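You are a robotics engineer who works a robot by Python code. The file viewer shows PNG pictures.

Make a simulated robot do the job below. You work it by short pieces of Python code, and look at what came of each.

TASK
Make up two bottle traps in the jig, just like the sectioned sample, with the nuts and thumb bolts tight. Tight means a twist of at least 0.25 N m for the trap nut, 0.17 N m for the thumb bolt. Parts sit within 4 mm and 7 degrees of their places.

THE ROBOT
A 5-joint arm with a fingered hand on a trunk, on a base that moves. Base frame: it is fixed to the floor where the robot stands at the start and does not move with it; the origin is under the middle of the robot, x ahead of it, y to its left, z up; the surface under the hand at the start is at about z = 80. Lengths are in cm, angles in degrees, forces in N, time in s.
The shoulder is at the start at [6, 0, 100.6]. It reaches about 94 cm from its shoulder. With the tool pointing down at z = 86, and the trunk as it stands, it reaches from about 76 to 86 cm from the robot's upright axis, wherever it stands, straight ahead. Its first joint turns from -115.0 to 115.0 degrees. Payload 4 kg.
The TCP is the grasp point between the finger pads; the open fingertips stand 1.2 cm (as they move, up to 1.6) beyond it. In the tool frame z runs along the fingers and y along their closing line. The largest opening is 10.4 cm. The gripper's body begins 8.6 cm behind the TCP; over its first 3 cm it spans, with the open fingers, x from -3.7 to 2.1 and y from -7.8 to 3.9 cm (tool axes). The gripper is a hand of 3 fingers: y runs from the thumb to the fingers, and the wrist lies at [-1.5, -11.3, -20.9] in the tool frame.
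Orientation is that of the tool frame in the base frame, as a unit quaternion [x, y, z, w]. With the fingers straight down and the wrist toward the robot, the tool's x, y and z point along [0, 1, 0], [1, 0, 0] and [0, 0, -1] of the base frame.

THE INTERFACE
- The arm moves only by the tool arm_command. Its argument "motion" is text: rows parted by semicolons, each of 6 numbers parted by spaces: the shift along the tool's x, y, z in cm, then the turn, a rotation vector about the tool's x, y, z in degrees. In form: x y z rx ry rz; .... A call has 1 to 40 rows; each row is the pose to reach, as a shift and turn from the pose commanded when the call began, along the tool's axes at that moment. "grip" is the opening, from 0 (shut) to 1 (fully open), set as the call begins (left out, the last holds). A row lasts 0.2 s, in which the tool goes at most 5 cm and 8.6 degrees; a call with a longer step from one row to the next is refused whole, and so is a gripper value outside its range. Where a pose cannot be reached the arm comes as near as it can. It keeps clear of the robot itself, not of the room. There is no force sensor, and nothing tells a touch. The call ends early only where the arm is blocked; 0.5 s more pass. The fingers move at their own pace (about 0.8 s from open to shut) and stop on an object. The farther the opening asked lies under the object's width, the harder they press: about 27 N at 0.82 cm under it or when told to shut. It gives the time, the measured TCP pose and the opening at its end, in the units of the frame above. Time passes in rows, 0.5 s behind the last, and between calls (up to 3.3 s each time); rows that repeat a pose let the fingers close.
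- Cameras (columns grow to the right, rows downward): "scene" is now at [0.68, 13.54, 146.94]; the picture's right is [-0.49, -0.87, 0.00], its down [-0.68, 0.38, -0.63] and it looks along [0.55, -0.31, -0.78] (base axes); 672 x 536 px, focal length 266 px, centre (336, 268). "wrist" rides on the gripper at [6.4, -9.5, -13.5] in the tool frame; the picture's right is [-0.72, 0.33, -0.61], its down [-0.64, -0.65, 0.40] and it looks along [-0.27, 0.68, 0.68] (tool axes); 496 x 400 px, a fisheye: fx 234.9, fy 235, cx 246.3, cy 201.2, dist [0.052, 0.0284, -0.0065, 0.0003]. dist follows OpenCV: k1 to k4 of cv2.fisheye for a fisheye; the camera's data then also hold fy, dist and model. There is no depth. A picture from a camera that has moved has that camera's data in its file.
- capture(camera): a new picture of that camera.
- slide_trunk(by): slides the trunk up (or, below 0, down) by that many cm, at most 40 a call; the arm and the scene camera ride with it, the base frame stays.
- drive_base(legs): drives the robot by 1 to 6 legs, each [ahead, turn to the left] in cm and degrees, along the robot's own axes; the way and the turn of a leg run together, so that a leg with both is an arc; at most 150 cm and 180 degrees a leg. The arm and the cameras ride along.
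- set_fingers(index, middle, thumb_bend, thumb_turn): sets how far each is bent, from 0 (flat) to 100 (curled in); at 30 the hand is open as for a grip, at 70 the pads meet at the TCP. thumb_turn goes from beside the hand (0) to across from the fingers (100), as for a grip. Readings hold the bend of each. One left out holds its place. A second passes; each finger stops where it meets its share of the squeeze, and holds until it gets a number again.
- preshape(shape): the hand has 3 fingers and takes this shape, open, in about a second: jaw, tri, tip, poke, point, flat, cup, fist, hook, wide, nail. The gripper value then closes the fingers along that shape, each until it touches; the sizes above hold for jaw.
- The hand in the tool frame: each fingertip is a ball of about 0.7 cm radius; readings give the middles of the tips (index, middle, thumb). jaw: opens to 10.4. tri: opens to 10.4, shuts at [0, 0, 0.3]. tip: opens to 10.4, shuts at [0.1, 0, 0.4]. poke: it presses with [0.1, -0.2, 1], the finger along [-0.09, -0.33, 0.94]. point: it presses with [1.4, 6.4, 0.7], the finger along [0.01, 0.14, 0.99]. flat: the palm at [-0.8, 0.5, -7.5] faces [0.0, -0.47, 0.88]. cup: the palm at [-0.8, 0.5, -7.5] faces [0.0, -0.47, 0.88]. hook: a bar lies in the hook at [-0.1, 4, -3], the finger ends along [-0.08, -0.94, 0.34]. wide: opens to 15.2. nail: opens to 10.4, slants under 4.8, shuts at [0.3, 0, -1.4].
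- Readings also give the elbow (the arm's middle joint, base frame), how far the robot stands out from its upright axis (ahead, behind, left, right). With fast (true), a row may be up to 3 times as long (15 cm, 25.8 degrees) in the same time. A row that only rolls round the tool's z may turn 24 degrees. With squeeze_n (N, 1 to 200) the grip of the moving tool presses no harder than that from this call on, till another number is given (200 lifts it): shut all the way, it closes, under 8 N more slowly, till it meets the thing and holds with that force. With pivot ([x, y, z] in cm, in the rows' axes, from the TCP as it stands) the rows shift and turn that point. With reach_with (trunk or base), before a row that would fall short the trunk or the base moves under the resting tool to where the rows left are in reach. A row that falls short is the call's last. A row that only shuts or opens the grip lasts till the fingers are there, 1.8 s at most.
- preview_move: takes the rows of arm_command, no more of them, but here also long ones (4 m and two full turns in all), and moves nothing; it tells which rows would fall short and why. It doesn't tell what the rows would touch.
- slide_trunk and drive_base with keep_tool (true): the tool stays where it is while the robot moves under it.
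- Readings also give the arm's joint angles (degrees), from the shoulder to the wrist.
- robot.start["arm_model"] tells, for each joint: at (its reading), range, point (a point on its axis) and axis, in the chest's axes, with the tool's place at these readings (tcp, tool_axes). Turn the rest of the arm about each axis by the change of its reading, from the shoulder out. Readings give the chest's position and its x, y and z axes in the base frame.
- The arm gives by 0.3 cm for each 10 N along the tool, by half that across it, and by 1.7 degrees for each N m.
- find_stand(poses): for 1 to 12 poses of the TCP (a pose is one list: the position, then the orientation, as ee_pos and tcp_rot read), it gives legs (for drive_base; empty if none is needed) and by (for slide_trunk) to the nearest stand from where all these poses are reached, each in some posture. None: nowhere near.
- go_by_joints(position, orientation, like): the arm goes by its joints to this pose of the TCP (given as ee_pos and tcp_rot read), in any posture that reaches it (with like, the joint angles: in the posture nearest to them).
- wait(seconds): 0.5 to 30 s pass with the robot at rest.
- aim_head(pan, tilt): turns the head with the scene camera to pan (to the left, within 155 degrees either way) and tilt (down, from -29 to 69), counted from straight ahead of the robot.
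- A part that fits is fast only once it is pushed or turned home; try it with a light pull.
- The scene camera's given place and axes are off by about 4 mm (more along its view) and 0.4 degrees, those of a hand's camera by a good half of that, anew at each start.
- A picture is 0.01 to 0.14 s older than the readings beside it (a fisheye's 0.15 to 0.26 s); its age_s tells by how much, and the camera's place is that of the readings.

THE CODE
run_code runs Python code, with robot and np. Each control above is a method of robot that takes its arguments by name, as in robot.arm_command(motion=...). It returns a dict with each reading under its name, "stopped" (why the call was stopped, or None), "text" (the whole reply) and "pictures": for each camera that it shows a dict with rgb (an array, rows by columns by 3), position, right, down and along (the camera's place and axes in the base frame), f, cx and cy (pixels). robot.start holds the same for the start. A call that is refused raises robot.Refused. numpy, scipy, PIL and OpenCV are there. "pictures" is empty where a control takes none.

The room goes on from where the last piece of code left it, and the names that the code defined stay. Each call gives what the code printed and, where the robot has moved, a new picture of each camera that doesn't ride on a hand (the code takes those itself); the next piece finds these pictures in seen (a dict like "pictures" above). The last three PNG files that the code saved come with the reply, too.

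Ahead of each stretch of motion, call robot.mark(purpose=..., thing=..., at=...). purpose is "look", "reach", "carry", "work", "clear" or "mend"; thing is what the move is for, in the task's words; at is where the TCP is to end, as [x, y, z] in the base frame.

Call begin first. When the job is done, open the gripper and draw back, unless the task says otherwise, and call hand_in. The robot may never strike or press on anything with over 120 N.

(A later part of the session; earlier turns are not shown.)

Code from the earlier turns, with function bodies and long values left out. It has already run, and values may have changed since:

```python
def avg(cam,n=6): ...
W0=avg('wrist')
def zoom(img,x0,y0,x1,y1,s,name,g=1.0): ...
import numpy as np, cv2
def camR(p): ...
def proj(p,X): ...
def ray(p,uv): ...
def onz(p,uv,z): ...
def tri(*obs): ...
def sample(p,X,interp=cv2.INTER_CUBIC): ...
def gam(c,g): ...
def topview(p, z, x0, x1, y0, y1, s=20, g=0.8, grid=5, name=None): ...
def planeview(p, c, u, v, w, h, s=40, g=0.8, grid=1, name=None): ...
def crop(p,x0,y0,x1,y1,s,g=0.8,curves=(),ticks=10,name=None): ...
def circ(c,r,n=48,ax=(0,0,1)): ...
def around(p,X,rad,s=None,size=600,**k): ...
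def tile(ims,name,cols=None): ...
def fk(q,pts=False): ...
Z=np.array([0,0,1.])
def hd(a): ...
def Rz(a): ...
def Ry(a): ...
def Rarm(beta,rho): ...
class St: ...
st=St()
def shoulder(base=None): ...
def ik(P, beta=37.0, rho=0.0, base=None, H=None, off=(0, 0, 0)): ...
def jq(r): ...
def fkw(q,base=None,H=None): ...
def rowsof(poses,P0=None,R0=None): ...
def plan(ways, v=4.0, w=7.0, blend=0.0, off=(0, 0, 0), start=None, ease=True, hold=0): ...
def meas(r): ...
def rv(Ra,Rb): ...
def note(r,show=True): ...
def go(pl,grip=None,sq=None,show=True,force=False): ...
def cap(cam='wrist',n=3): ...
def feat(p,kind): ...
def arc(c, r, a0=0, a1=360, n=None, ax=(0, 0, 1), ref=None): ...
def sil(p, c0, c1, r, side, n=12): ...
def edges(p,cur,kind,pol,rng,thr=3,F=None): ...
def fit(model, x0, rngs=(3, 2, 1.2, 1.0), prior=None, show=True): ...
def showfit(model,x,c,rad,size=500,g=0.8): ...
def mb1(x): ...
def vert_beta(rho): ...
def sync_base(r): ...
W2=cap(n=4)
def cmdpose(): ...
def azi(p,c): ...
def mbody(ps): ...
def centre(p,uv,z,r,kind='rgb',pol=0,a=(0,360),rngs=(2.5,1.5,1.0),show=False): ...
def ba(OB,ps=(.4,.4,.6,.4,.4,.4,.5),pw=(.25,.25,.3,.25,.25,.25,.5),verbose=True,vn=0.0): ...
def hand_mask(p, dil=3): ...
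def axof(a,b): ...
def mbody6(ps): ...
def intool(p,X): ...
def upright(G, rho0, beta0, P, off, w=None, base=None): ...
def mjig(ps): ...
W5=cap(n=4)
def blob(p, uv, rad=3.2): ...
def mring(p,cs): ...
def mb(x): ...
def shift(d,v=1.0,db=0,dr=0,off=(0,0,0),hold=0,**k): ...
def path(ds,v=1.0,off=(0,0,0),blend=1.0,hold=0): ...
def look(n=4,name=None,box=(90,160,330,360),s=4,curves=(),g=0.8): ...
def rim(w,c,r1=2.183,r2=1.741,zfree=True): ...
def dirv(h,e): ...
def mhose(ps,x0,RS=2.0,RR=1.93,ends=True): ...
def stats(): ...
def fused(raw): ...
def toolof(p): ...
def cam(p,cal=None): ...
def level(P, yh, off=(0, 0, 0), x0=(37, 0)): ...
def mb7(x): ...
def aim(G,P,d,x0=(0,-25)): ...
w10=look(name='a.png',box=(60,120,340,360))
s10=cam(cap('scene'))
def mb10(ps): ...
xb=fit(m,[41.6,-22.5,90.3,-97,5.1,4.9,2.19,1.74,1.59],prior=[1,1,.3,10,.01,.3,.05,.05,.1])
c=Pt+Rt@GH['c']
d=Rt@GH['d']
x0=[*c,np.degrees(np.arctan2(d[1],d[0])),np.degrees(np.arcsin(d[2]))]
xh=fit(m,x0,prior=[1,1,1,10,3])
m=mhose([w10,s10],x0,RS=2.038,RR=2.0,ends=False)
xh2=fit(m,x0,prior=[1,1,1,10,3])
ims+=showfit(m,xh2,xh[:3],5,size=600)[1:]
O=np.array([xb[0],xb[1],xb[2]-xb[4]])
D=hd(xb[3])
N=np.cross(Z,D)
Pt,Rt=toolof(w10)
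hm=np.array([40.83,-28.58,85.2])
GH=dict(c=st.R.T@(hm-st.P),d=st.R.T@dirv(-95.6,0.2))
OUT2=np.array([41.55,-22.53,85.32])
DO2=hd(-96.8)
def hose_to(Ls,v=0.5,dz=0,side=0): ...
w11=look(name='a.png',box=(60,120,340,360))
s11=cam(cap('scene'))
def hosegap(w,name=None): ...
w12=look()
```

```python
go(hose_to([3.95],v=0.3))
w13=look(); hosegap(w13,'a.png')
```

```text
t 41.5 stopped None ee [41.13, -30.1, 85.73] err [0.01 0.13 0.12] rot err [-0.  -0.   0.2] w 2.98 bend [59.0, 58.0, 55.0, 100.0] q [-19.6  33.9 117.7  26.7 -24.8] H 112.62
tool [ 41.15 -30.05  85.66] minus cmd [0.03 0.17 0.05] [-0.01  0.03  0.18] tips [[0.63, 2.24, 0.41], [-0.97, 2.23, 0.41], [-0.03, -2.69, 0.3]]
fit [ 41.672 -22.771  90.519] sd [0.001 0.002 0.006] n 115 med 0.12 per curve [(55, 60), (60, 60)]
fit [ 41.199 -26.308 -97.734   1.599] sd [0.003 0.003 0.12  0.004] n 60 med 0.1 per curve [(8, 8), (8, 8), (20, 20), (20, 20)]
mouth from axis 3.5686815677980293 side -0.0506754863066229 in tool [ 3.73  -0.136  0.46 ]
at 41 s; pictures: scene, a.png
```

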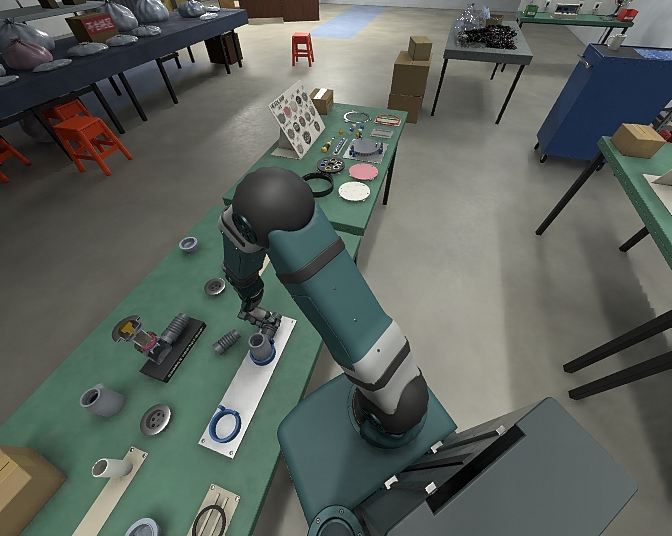

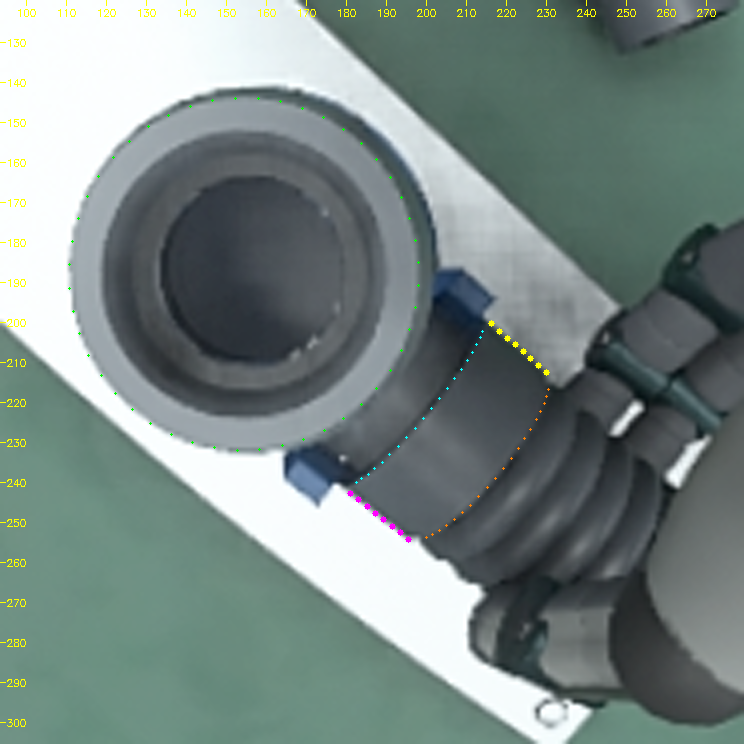

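```python
robot.mark(purpose='clear',thing='outlet hose',at=[44,-31,91])
go(hose_to([3.7],v=0.3),grip=0.58,show=False)
print(st.r['gripper_width'],st.r['fingertips'])
robot.mark(purpose='reach',thing='tailpipe',at=[56.2,-47.9,89.2])
c0=st.P.copy(); zt=st.R[:,2].copy(); fw=hd(st.base[2])
tgt=np.array([56.15,-47.95,94.0])+6*fw
pl=plan([(*(c0-zt*4.5),st.beta,st.rho,1.5),(48,-37,97,20,-12,4),(*tgt,37,0,4)],blend=3)
print([k['P'].round(1).tolist() for k in pl])
go(pl)
r=robot.drive_base(legs=[[-6,0]]); sync_base(r)
w14=look(name='a.png',box=(60,120,340,360)); s14=cam(cap('scene'))
around(s14,OUT2+DO2*4,11,size=700,name='b.png')
```

```text
5.22 [[0.59, 3.34, 0.41], [-1.09, 3.25, 0.42], [-0.02, -3.62, 0.32]]
[[41.4, -30.0, 85.9], [42.0, -30.1, 86.8], [42.9, -30.2, 88.1], [44.2, -31.2, 90.2], [45.5, -33.0, 92.4], [46.6, -34.8, 94.5], [48.1, -37.0, 96.3], [50.4, -40.1, 96.4], [52.7, -43.2, 95.8], [55.1, -46.4, 95.2], [57.5, -49.5, 94.6], [59.3, -51.8, 94.2], [59.9, -52.6, 94.0]]
t 45.5 stopped None ee [59.93, -52.55, 93.88] err [ 0.01  0.07 -0.12] rot err [ 0.  0. -0.] w 6.03 bend [47.0, 46.0, 47.0, 100.0] q [-10.3  44.   85.4  13.6   0. ] H 112.63
base [  0.303  -0.353 -51.068] shoulder [ 4.074 -5.021]
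t 46.7 stopped None ee [56.12, -47.86, 93.94] err [-0.02  0.11 -0.06] rot err [ 0.1  0.  -0. ] w 6.03 bend [47.0, 46.0, 47.0, 100.0] q [-10.3  44.   85.4  13.7   0. ] H 112.63
tool [ 56.08 -47.88  93.9 ] minus cmd [-0.06  0.1  -0.1 ] [0.1  0.07 0.02] tips [[0.61, 3.73, 0.42], [-1.1, 3.82, 0.34], [0.09, -3.79, 0.31]]
at 47 s; pictures: scene, a.png, b.png
```

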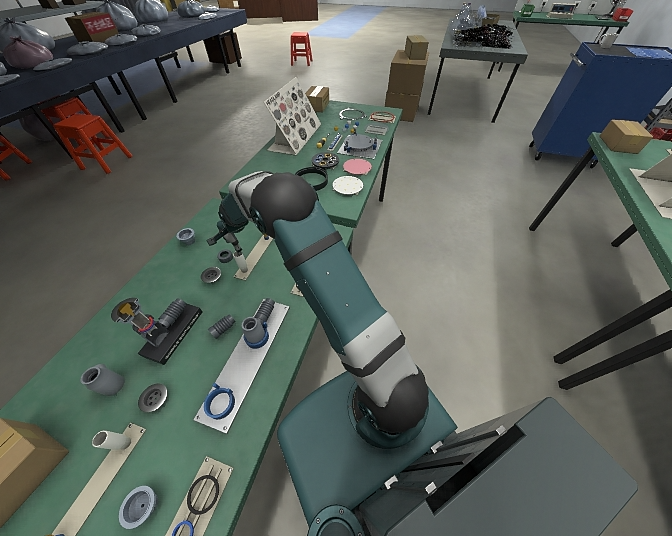

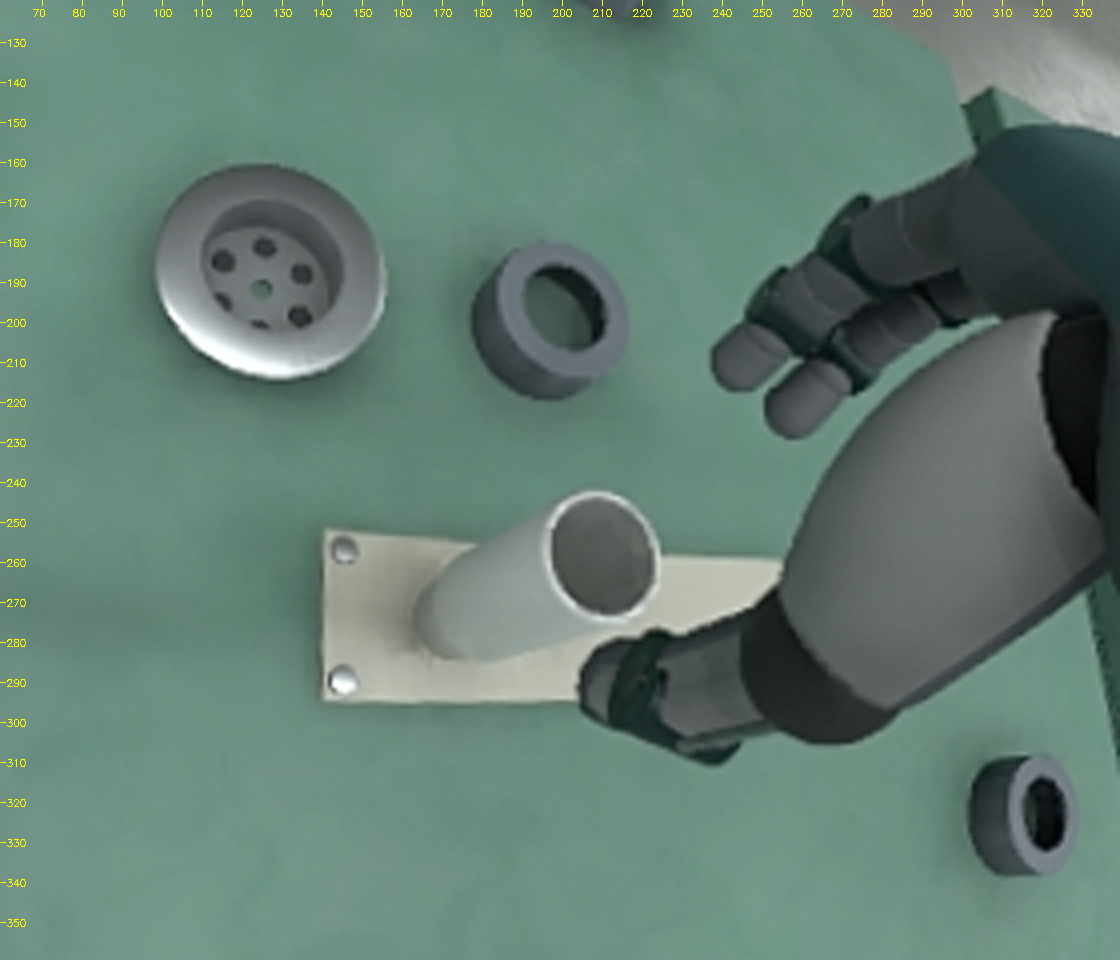

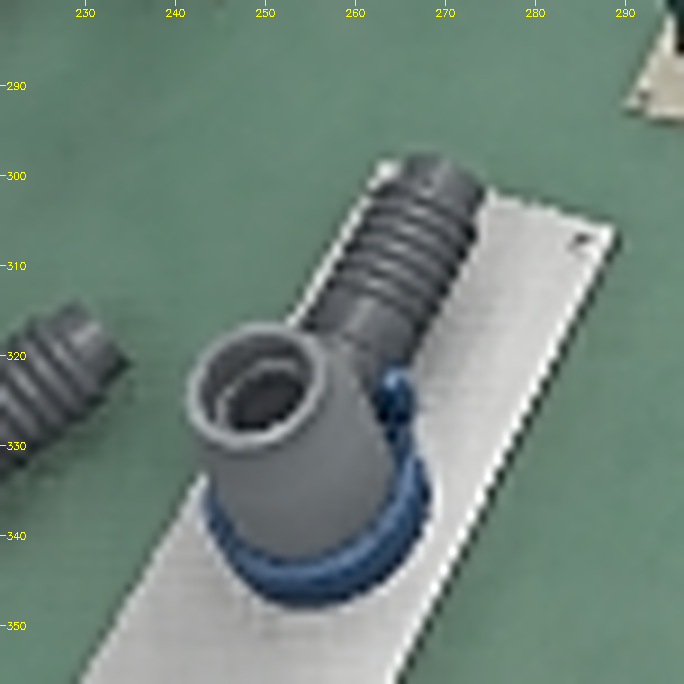

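```python
w2=cam(W2)
def mpipe(ps,free=True):
    def m(x):
        c=np.array(x[:3]); o=[]
        for p in ps:
            az=azi(p,c)
            o.append((p,arc(c,x[3],az-80,az+80),'L',-1)); o.append((p,arc(c,x[4]),'L',1))
            for s in (1,-1): o.append((p,sil(p,c-Z*1,c-Z*4,x[3],s),'rgb',0))
        return o
    return m
m=mpipe([w14,w2]); xp=fit(m,[56.15,-47.95,89.6,1.58,1.38])
ims=showfit(m,xp,[56.15,-47.95,86],6)
def mnut(ps):
    def m(x):
        c=np.array(x[:3]); o=[]
        for p in ps:
            az=azi(p,c)
            o.append((p,arc(c,x[3],az-80,az+80),'rgb',0)); o.append((p,arc(c,x[4]),'L',1)); o.append((p,arc(c,x[3],az+120,az+240),'L',-1))
            o.append((p,arc(c-Z*x[5],x[3],az+110,az+250),'L',1))
        return o
    return m
m=mnut([w14,w2]); xn=fit(m,[66.3,-49.9,82.3,2.65,1.75,2.35]); ims+=showfit(m,xn,xn[:3],4)
tile(ims,'a.png',2)
c=onz(w14,(320.5,323),xn[2])[0]; m=mnut([w14]); xnR=fit(m,[*c,*xn[3:]],prior=[1,1,.001,.01,.01,.01])
```

```text
fit [ 56.056 -47.891  89.688   1.545   1.357] sd [0.014 0.015 0.032 0.014 0.009] n 194 med 0.3 per curve [(23, 26), (51, 60), (9, 12), (3, 12), (26, 26), (60, 60), (10, 12), (12, 12)]
fit [ 65.602 -49.541  83.516   2.682   1.825   0.536] sd [0.056 0.045 0.105 0.024 0.021 0.131] n 63 med 0.27 per curve [(16, 26), (16, 60), (4, 20), (1, 23), (10, 26), (9, 60), (3, 20), (4, 23)]
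fit [ 43.612 -69.643  83.516   2.481   1.561   0.528] sd [0.006 0.007 0.001 0.008 0.006 0.012] n 120 med 0.11 per curve [(26, 26), (60, 60), (20, 20), (8, 23)]
at 47 s; pictures: a.png
```

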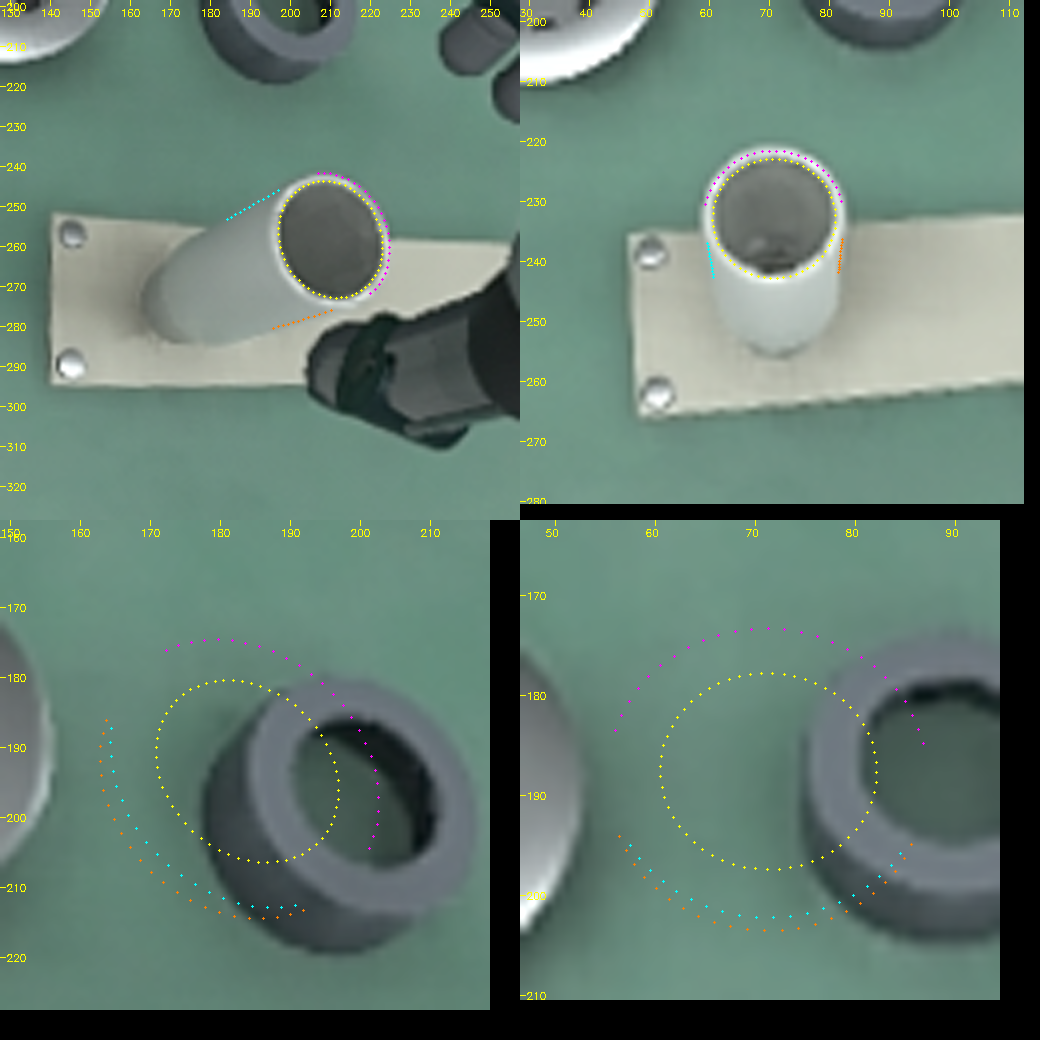

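```python
c=tri((w14,(200,196.5)),(w2,(90,186.3)))[0]; print(c)
m=mnut([w14,w2]); xn=fit(m,[*c,2.62,1.7,2.35]); tile(showfit(m,xn,xn[:3],4),'b.png')
c=onz(w14,(320.5,323),xn[2])[0]; m=mnut([w14]); xnR=fit(m,[*c,*xn[3:]],prior=[1,1,.001,.01,.01,.01])
m=mpipe([w14]); xp=fit(m,[56.06,-47.89,89.6,1.56,1.37],prior=[1,1,.001,.1,.1])
sag=toolof(w14)[0]-st.P
OFFP=(-0.2,-0.3,0.38)
T=np.array([xp[0],xp[1],88.55])-sag*[1,1,0]
go(plan([(*T,37,0)],v=2,off=OFFP))
go(shift((0,0,0)),grip=0,sq=20)
w15=look(name='a.png')
```

```text
[ 66.33 -53.05  81.54]
fit [ 66.134 -52.947  81.943   2.634   1.677   2.334] sd [0.008 0.007 0.014 0.004 0.003 0.015] n 257 med 0.11 per curve [(26, 26), (60, 60), (20, 20), (23, 23), (25, 26), (60, 60), (20, 20), (23, 23)]
fit [ 43.004 -71.775  81.943   2.636   1.667   2.324] sd [0.006 0.007 0.001 0.004 0.005 0.011] n 135 med 0.1 per curve [(26, 26), (60, 60), (20, 20), (23, 23)]
fit [ 56.036 -47.938  89.6     1.555   1.371] sd [0.004 0.003 0.001 0.004 0.003] n 89 med 0.1 per curve [(22, 26), (50, 60), (9, 12), (3, 12)]
t 48.0 stopped None ee [56.4, -48.01, 88.79] err [-0.05  0.07 -0.14] rot err [ 0.1  0.  -0.1] w 6.03 bend [47.0, 46.0, 47.0, 100.0] q [-10.4  49.6  84.6   8.9   0.1] H 112.65
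t 49.9 stopped None ee [56.39, -48.0, 88.79] err [-0.06  0.08 -0.14] rot err [ 0.1  0.  -0.1] w 2.55 bend [62.0, 64.0, 58.0, 100.0] q [-10.4  49.6  84.7   8.9   0.1] H 112.65
tool [ 56.29 -47.94  88.78] minus cmd [-0.16  0.14 -0.15] [ 0.14  0.1  -0.08] tips [[0.61, 1.82, 0.42], [-1.04, 1.51, 0.47], [0.02, -2.28, 0.34]]
at 50 s; pictures: scene, b.png, a.png
```

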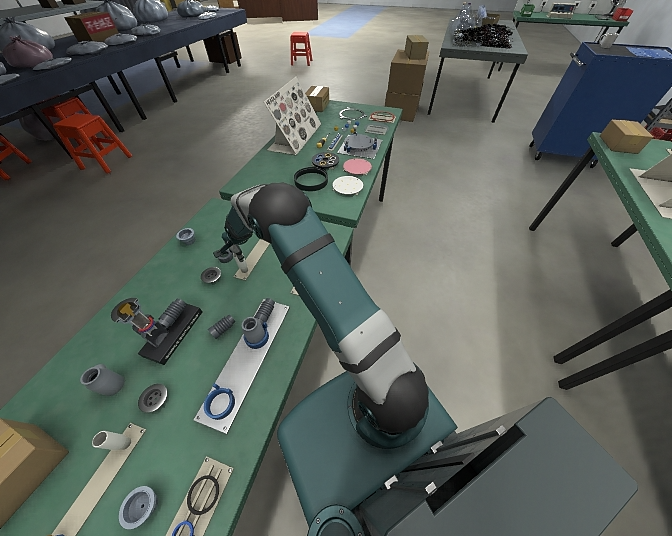

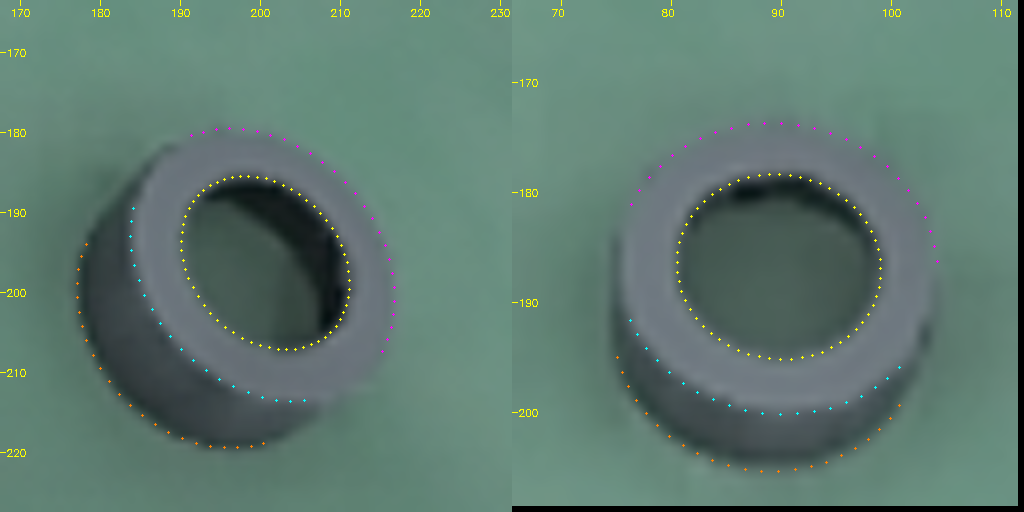

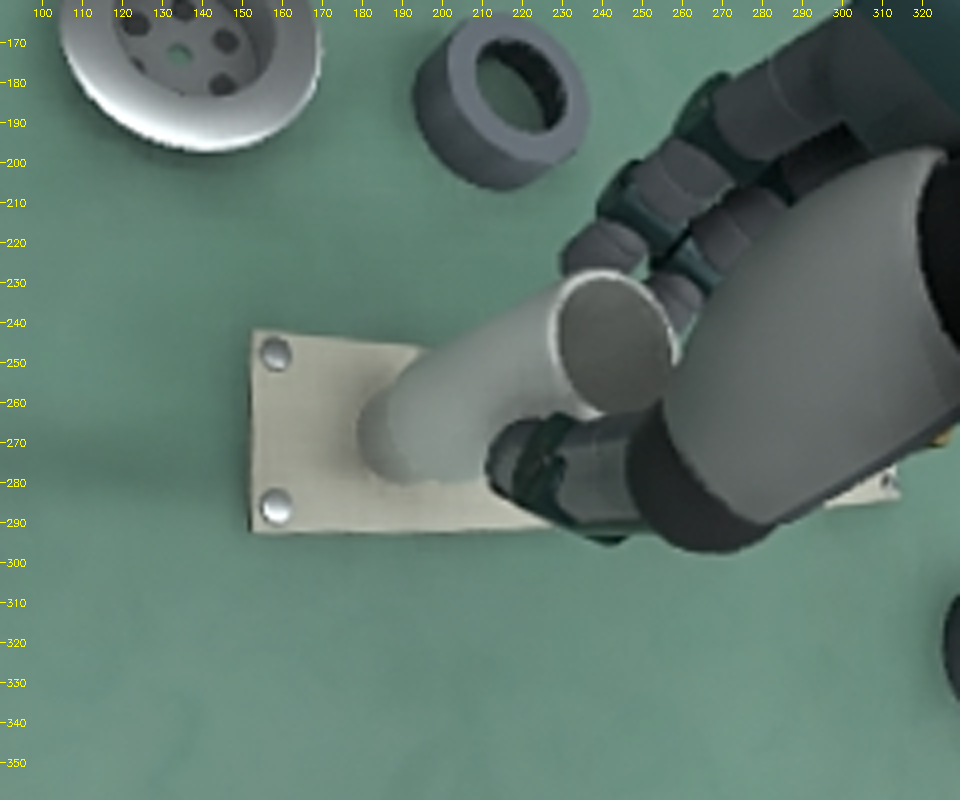

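```python
PL=9.35
def mpipe6(ps,low=True):
    def m(x):
        c=np.array(x[:3]); v=axof(x[3],x[4])[:,2]; o=[]
        for p in ps:
            az=azi(p,c)
            if p.get('model'):
                o.append((p,arc(c,1.371,ax=v),'L',1)); o.append((p,arc(c,1.555,az-80,az+80,ax=v),'L',-1))
                o.append((p,arc(c-v*PL,x[5],az+120,az+240,ax=v),'rgb',0))
            for s in (1,-1): o.append((p,sil(p,c-v*1.8,c-v*6,1.555,s),'rgb',0))
        return o
    return m
m=mpipe6([w15]); x=fit(m,[56.04,-47.94,89.6,0,0,1.3],prior=[1,1,.02,3,3,.1])
Pt,Rt=toolof(w15); GP=dict(c=intool(w15,x[:3]),v=Rt.T@axof(x[3],x[4])[:,2]); print(GP); RLOW=x[5]
a=showfit(m,x,[56,-48,86],6)
robot.mark(purpose='carry',thing='tailpipe',at=[41.8,-22.7,94.3])
c0=st.P+st.R@GP['c']; BT2=np.array([41.6,-22.6,90.45])
pl=plan([(c0[0],c0[1],c0[2]+4,37,0,1.6),(c0[0],c0[1],c0[2]+8,37,0,3),(44,-27,103,37,0,4.5),(BT2[0],BT2[1],102.3,37,0,3),(BT2[0],BT2[1],100.9,37,0,1.5)],off=GP['c'],blend=3)
go(pl)
w16=look(name='a.png'); s16=cam(cap('scene'))
around(s16,BT2+[0,0,3],10,size=700,name='b.png')
```

```text
fit [ 56.022 -47.87   89.592   0.477  -0.28    1.232] sd [0.006 0.011 0.012 0.146 0.073 0.02 ] n 81 med 0.11 per curve [(31, 60), (12, 26), (20, 20), (12, 12), (0, 12)]
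{'c': array([-0.122, -0.251, -0.814]), 'v': array([-0.009, -0.001, -1.   ])}
t 53.2 stopped None ee [41.91, -22.56, 100.0] err [ 0.03  0.05 -0.09] rot err [ 0.2  0.3 -0.1] w 2.22 bend [62.0, 64.0, 59.0, 100.0] q [-24.2   2.8 138.7   1.8   0.3] H 112.65
tool [ 41.97 -22.58  99.96] minus cmd [ 0.09  0.03 -0.13] [ 0.22  0.24 -0.07] tips [[0.51, 1.75, 0.36], [-1.23, 1.51, 0.44], [0.02, -2.16, 0.33]]
at 53 s; pictures: scene, a.png, b.png
```

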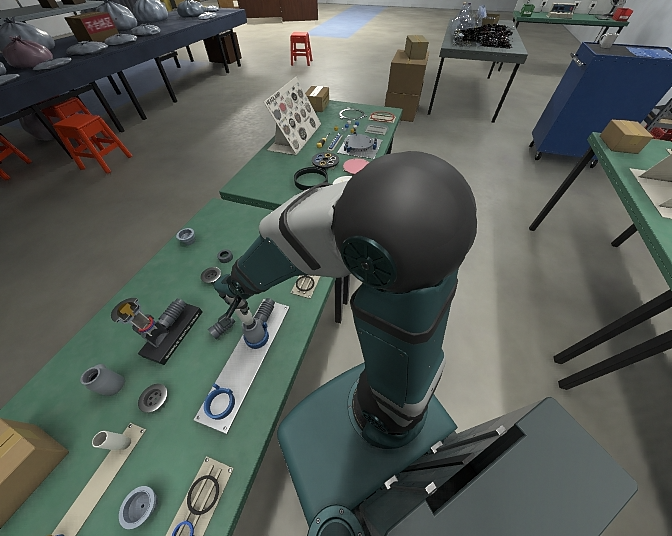

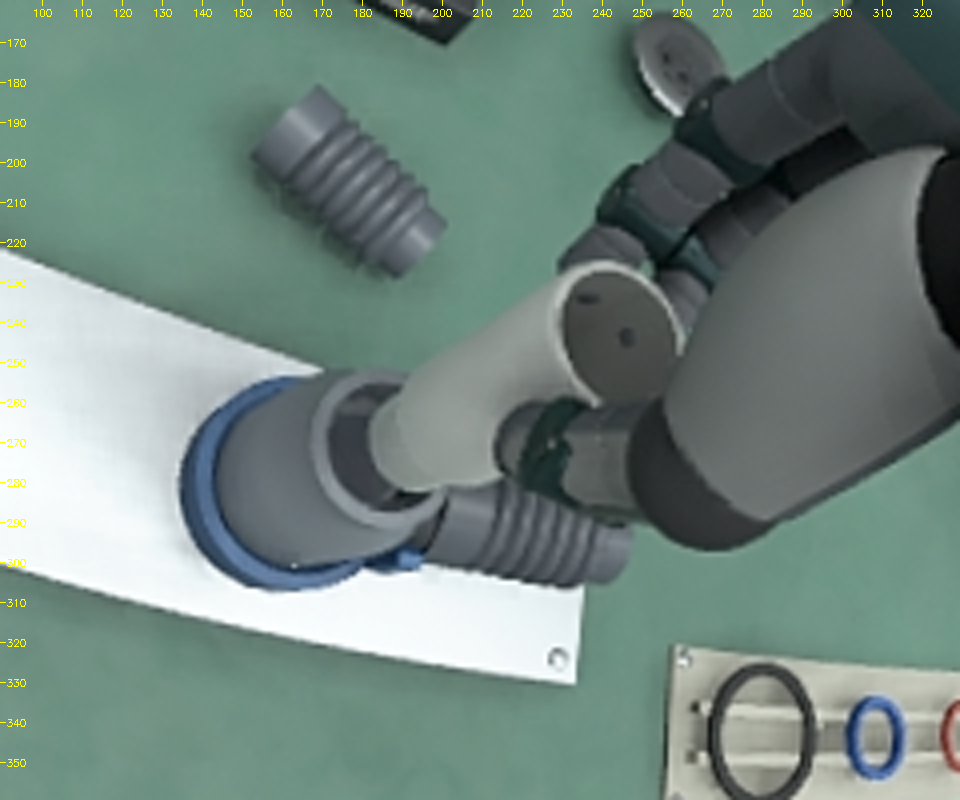

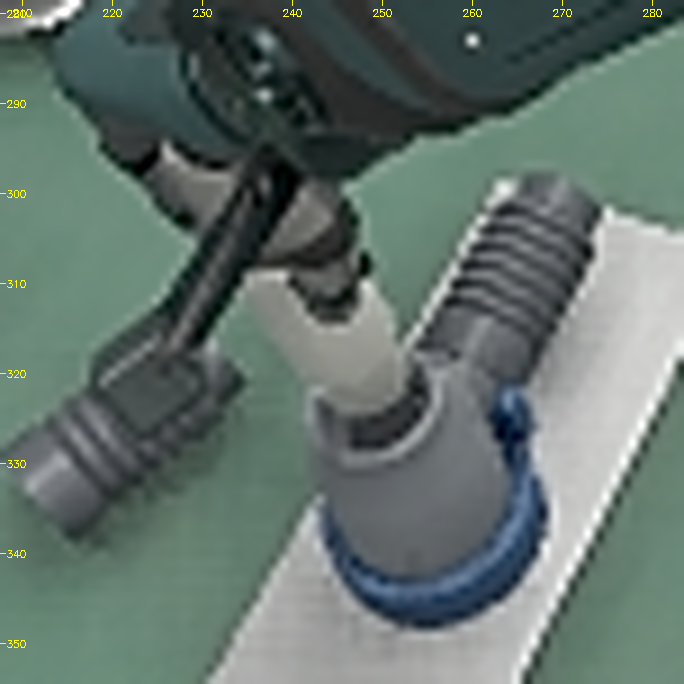

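```python
Pt,Rt=toolof(w16); c=Pt+Rt@GP['c']
def mpipe6(ps,rl=1.25):
    def m(x):
        c=np.array(x[:3]); v=axof(x[3],x[4])[:,2]; o=[]
        for p in ps:
            az=azi(p,c)
            o.append((p,arc(c,1.371,ax=v),'L',1)); o.append((p,arc(c,1.555,az-80,az+80,ax=v),'L',-1))
            o.append((p,arc(c-v*PL,rl,az+120,az+240,ax=v),'L',-1))
            for s in (1,-1): o.append((p,sil(p,c-v*1.5,c-v*6.2,1.555,s),'rgb',0))
        return o
    return m
m=mpipe6([w16]); x=fit(m,[*c,0,0],prior=[1,1,.1,3,3],rngs=(4,3,2,1.2,1))
v=axof(x[3],x[4])[:,2]; print('top',x[:3],'bottom',x[:3]-PL*v,intool(w16,x[:3]))
def mrim(p,a0=60,a1=250):
    def m(x):
        az=azi(p,x); return [(p,arc(x[:3],2.2,az+a0,az+a1),'L',-1),(p,arc(x[:3],1.79,az+a0,az+a1),'L',1)]
    return m
m2=mrim(w16); xb=fit(m2,BT2,prior=[1,1,.03])
around(w16,BT2+[0,0,4],6.5,size=900,name='a.png',curves=[k[1][0] for k in m(x)+m2(xb)])
m3=mrim(s14,0,360); print(fit(m3,BT2,prior=[1,1,.001]))
```

```text
fit [ 41.922 -22.717 100.74   -0.957   2.033] sd [0.015 0.02  0.027 0.076 0.089] n 81 med 0.1 per curve [(32, 60), (12, 26), (20, 20), (12, 12), (0, 12)]
top [ 41.922 -22.717 100.74 ] bottom [ 41.59  -22.873  91.397] [-0.146  0.013 -0.783]
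fit [ 41.631 -22.606  90.444] sd [0.01  0.012 0.029] n 61 med 0.19 per curve [(27, 31), (31, 31)]
fit [ 41.711 -22.512  90.45 ] sd [0.007 0.008 0.001] n 121 med 0.1 per curve [(58, 60), (60, 60)]
[ 41.711 -22.512  90.45 ]
at 53 s; pictures: a.png
```

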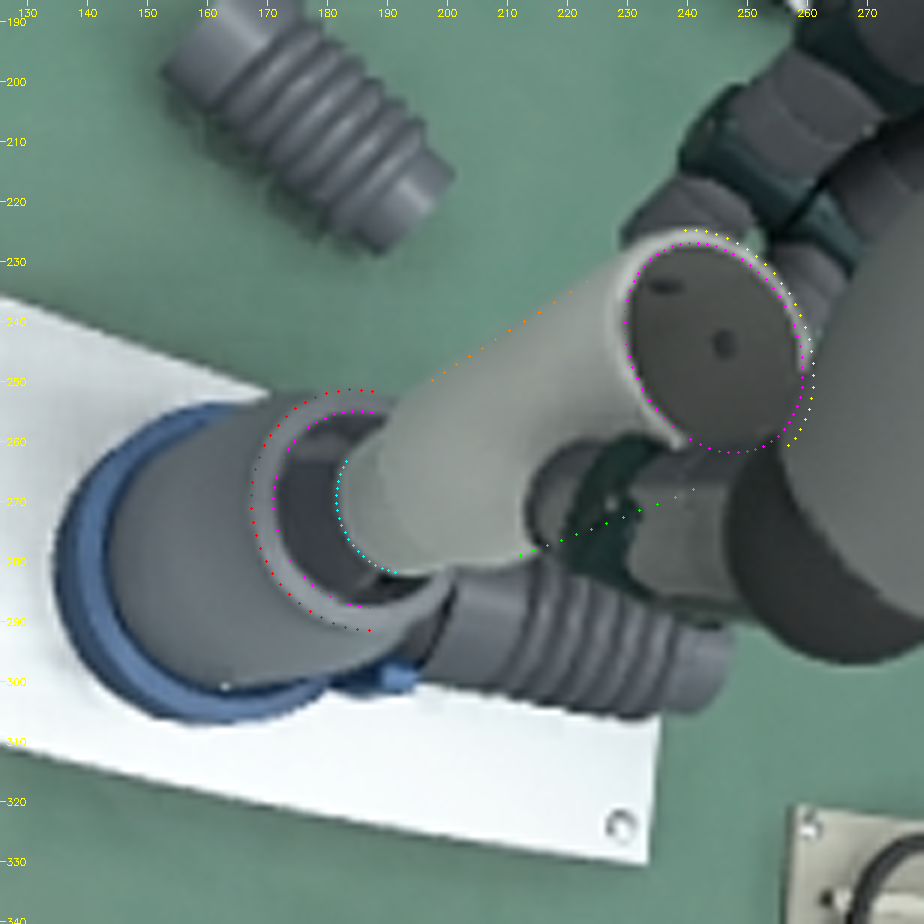

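```python
def held(c,v=Z):
    return dict(c=st.R.T@(np.asarray(c)-st.P),v=st.R.T@np.asarray(v))
def ups(G,pts,v=1.0,blend=0.4,hold=0):
    ways=[]
    for P in pts:
        b,rho=upright(G,st.rho,st.beta,P[:3],G['c']); ways.append((*P[:3],b,rho,P[3] if len(P)>3 else v))
    return plan(ways,off=G['c'],blend=blend,hold=hold)
GP=held(x[:3],v); A=xb[:2]
go(ups(GP,[(*A,100.1,1),(*A,98.5,1),(*A,95.9,0.8)]))
w17=look(name='a.png')
Pt,Rt=toolof(w17)
def mtop(p):
    def m(x):
        az=azi(p,x); return [(p,arc(x[:3],1.371),'L',1),(p,arc(x[:3],1.555,az-80,az+80),'L',-1)]
    return m
x=fit(mtop(w17),st.P+st.R@GP['c'],prior=[1,1,.1]); print(intool(w17,x)); xb=fit(mrim(w17),BT2,prior=[1,1,.03])
```

```text
t 54.9 stopped None ee [41.75, -22.51, 95.37] err [ 0.13 -0.03  0.12] rot err [ 0.1 -0.  -0.1] w 2.17 bend [62.0, 64.0, 59.0, 100.0] q [-23.8   9.8 142.2 -10.4   2.9] H 112.65
tool [ 41.66 -22.49  95.3 ] minus cmd [ 0.05 -0.01  0.06] [ 0.08 -0.03 -0.01] tips [[0.58, 1.71, 0.47], [-1.11, 1.47, 0.47], [0.02, -2.16, 0.33]]
fit [ 41.567 -22.629  96.101] sd [0.028 0.038 0.052] n 49 med 0.11 per curve [(33, 60), (13, 26)]
[-0.144  0.004 -0.802]
fit [ 41.578 -22.543  90.443] sd [0.011 0.015 0.03 ] n 53 med 0.19 per curve [(24, 31), (26, 31)]
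at 55 s; pictures: scene, a.png
```

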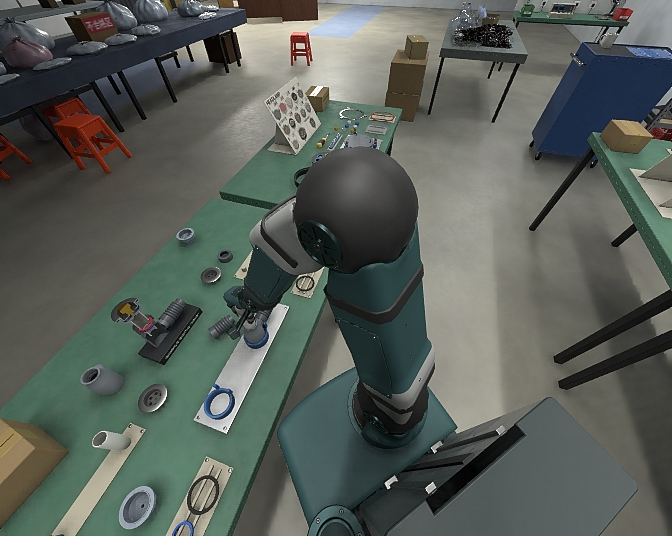

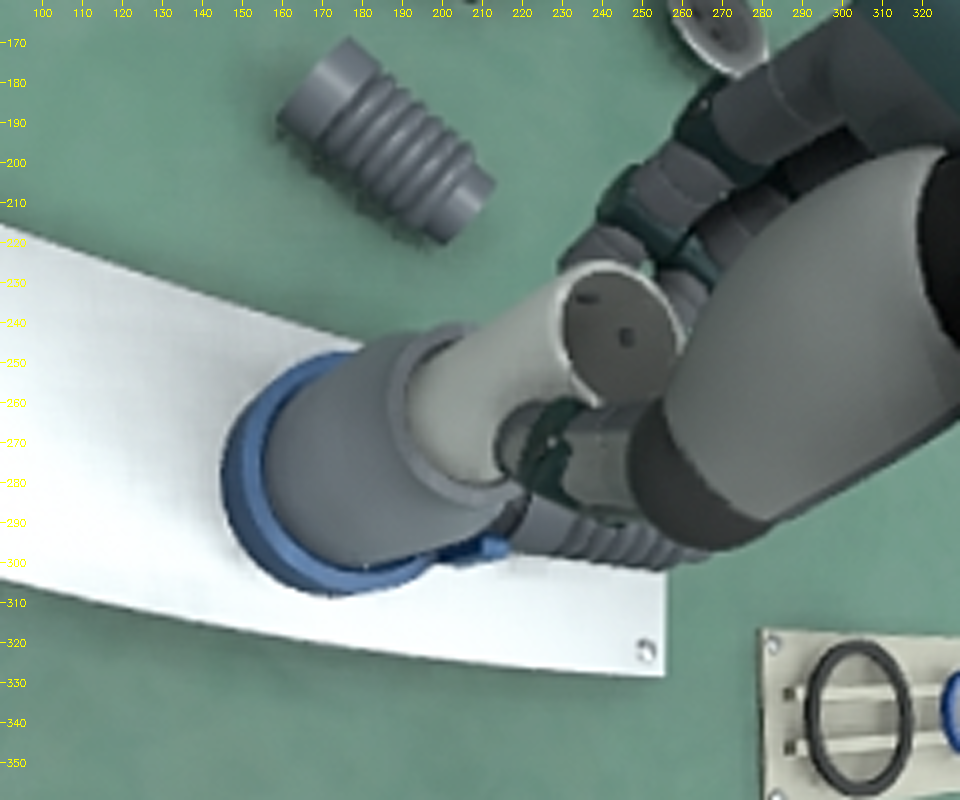

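```python
robot.mark(purpose='work',thing='tailpipe',at=[41.6,-22.5,94.3])
go(shift((0,0,-1.35),v=0.5))
w18=look(name='a.png')
x=fit(mtop(w18),toolof(w18)[0]+st.R@GP['c'],prior=[1,1,.3],rngs=(5,3,2,1)); print(intool(w18,x)); xb=fit(mrim(w18),BT2,prior=[1,1,.03])
```

```text
t 56.3 stopped None ee [41.58, -22.53, 94.45] err [-0.04 -0.05  0.55] rot err [-0.1 -0.3 -0.1] w 2.23 bend [63.0, 64.0, 59.0, 100.0] q [-23.8  11.7 142.3 -12.6   2.9] H 112.69
tool [ 41.66 -22.52  94.38] minus cmd [ 0.04 -0.03  0.49] [-0.08 -0.15 -0.07] tips [[0.69, 1.72, 0.35], [-1.11, 1.47, 0.47], [-0.06, -2.26, 0.23]]
fit [ 41.67  -22.777  95.174] sd [0.016 0.023 0.031] n 53 med 0.1 per curve [(38, 60), (12, 26)]
[-0.196  0.159 -0.793]
fit [ 41.567 -22.564  90.446] sd [0.013 0.016 0.031] n 44 med 0.2 per curve [(21, 31), (20, 31)]
at 56 s; pictures: scene, a.png
```

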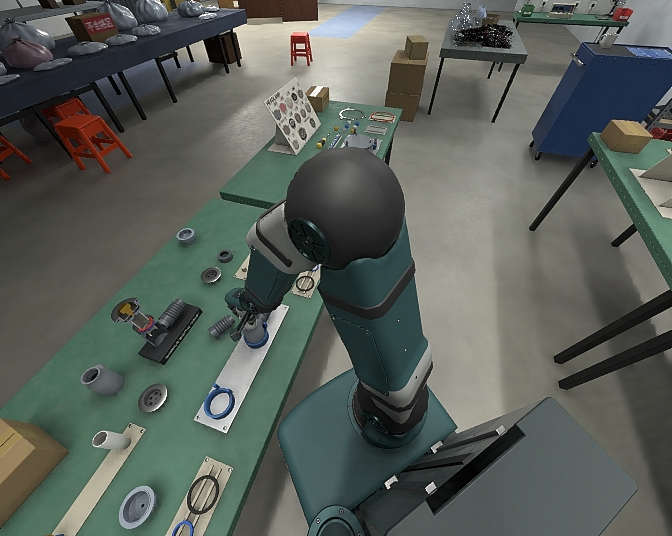

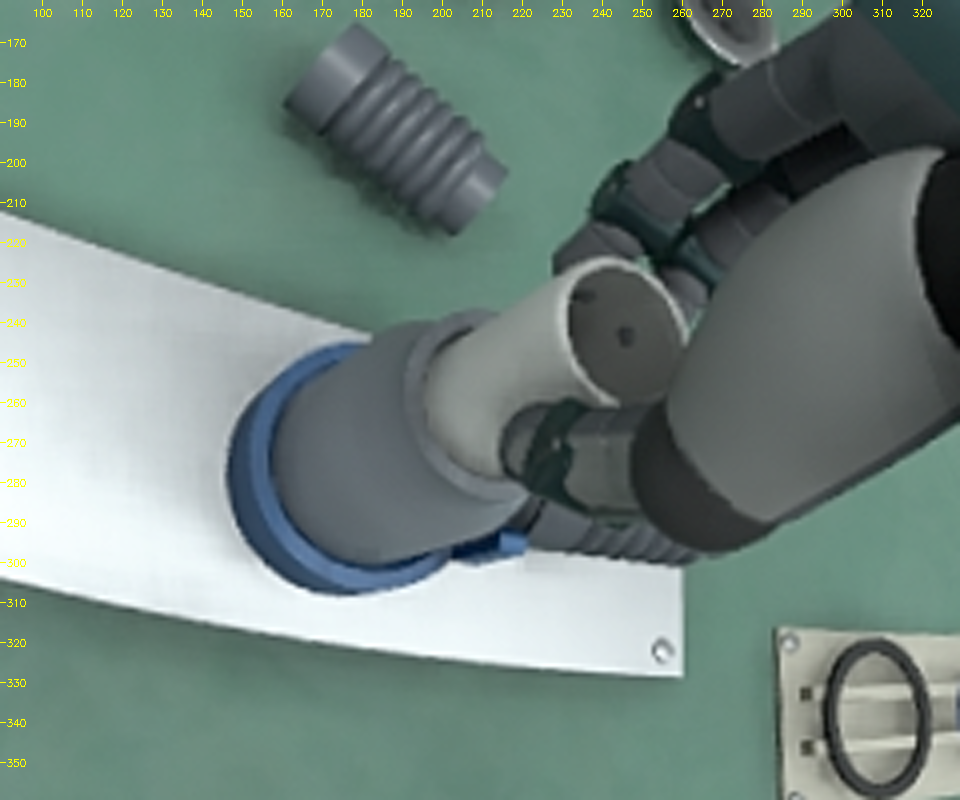

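```python
go(shift((0,0,0.95),v=0.4))
w19=look(name='a.png')
x=fit(mtop(w19),toolof(w19)[0]+st.R@GP['c'],prior=[1,1,.3],rngs=(5,3,2,1)); print(intool(w19,x)); xb=fit(mrim(w19),BT2,prior=[.05,.05,1],rngs=(5,3,2,1))
tile([crop(w,140,215,280,315,6) for w in (w18,w19)],'a.png',1)
```

```text
t 57.6 stopped None ee [41.68, -22.51, 94.93] err [ 0.06 -0.03  0.08] rot err [ 0.1 -0.  -0.1] w 2.18 bend [63.0, 64.0, 59.0, 100.0] q [-23.8  10.5 142.5 -11.4   2.9] H 112.7
tool [ 41.51 -22.45  94.85] minus cmd [-0.1   0.03 -0.  ] [ 0.07  0.02 -0.02] tips [[0.69, 1.72, 0.35], [-1.11, 1.47, 0.47], [0.05, -2.16, 0.28]]
fit [ 41.392 -22.523  95.733] sd [0.027 0.036 0.049] n 48 med 0.1 per curve [(32, 60), (13, 26)]
[-0.093 -0.052 -0.893]
fit [ 41.54  -22.634  90.401] sd [0.04  0.058 0.135] n 46 med 0.2 per curve [(19, 31), (24, 31)]
at 58 s; pictures: scene, a.png
```

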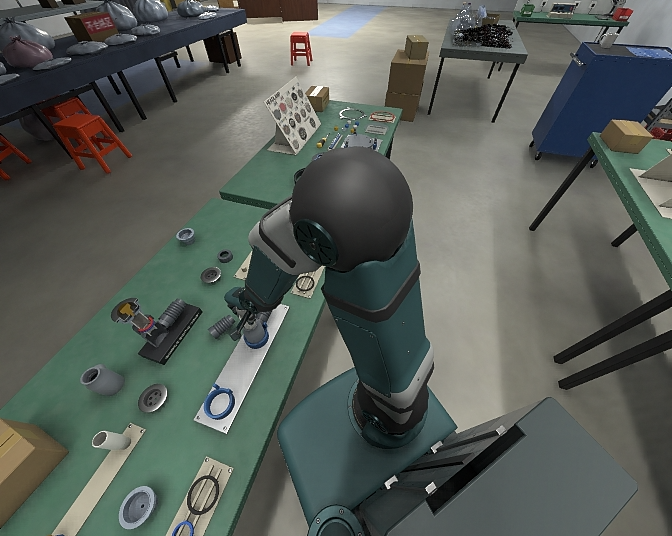

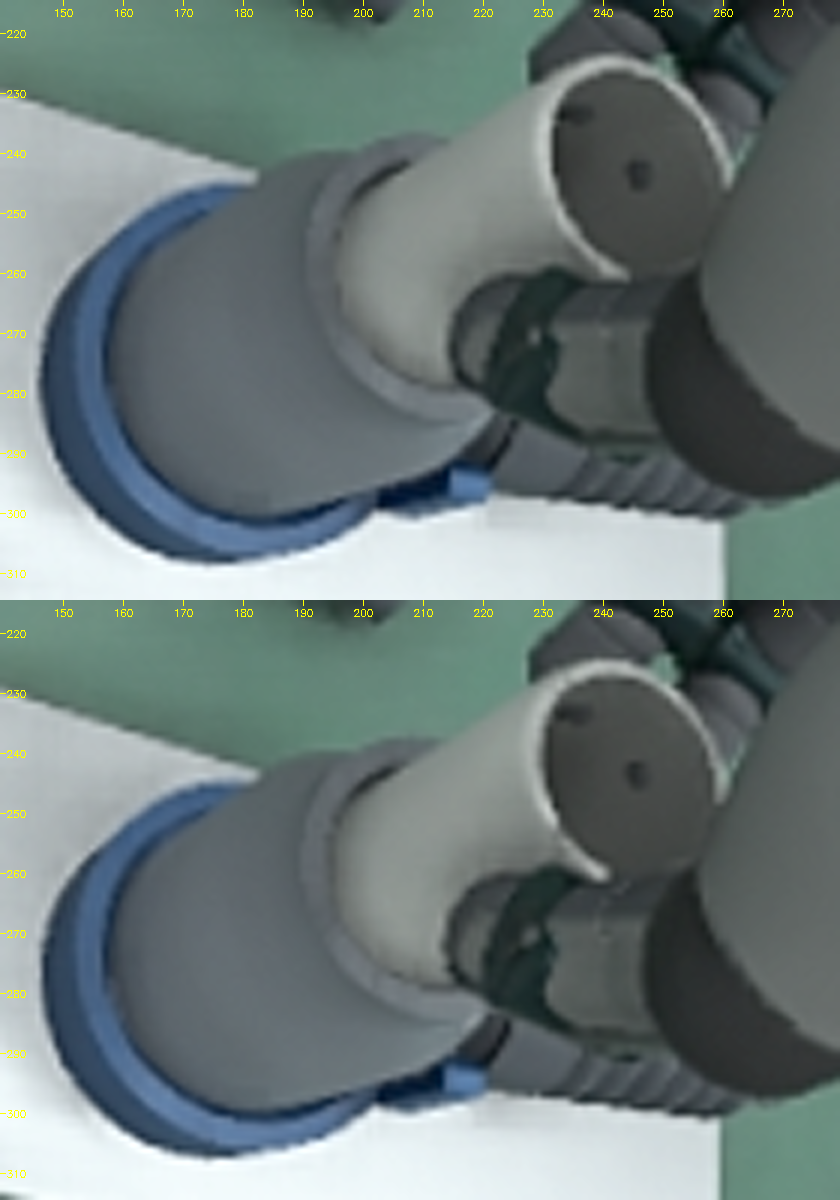

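```python
w5=cam(W5); w2=cam(W2); w0=cam(W0)
def mtor(ps,c0,kind='L',pol=1):
    # ring as a torus: outline through the tube's sides
    def m(x):
        c=np.array(x[:3]); R0,r=x[3],x[4]; o=[]
        for p in ps:
            X,T,Dn=arc(c,R0); w=p['position']-X; w/=np.linalg.norm(w,axis=1)[:,None]
            n=np.cross(T,w); n/=np.linalg.norm(n,axis=1)[:,None]; n*=np.sign((n*Dn).sum(1))[:,None]
            o.append((p,(X+r*n,T,n),kind,pol)); o.append((p,(X-r*n,T,-n),kind,pol))
        return o
    return m
m=mtor([w5,w19,w16,w10],0); x=fit(m,[31.73,-45.16,81.2,3.15,0.3]); ims=showfit(m,x,x[:3],5.5,size=450); XK2=x
m=mtor([w5,w2,w16],0); x=fit(m,[30.55,-53.08,81.2,1.93,0.27]); ims+=showfit(m,x,x[:3],4,size=450); XB2=x
m=mtor([w2,w0],0); x=fit(m,[29.28,-61.41,81.15,1.95,0.25]); ims+=showfit(m,x,x[:3],4,size=450); XR2=x
tile(ims,'a.png',3)
tile([topview(w,z,24,38,-52,-38,s=40,grid=1,g=0.8) for z in (80.2,80.9) for w in (w5,w10,w19)],'b.png',3)
```

```text
fit [ 31.762 -45.08   81.435   3.055   0.337] sd [0.017 0.028 0.031 0.01  0.008] n 452 med 0.37 per curve [(51, 60), (57, 60), (59, 60), (60, 60), (60, 60), (60, 60), (52, 60), (53, 60)]
fit [ 30.488 -53.137  81.258   1.91    0.315] sd [0.011 0.011 0.019 0.006 0.005] n 276 med 0.2 per curve [(34, 60), (32, 60), (45, 60), (55, 60), (60, 60), (50, 60)]
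fit [ 29.286 -61.403  81.064   1.91    0.271] sd [0.013 0.016 0.022 0.007 0.006] n 214 med 0.19 per curve [(52, 60), (49, 60), (60, 60), (53, 60)]
at 58 s; pictures: a.png, b.png
```

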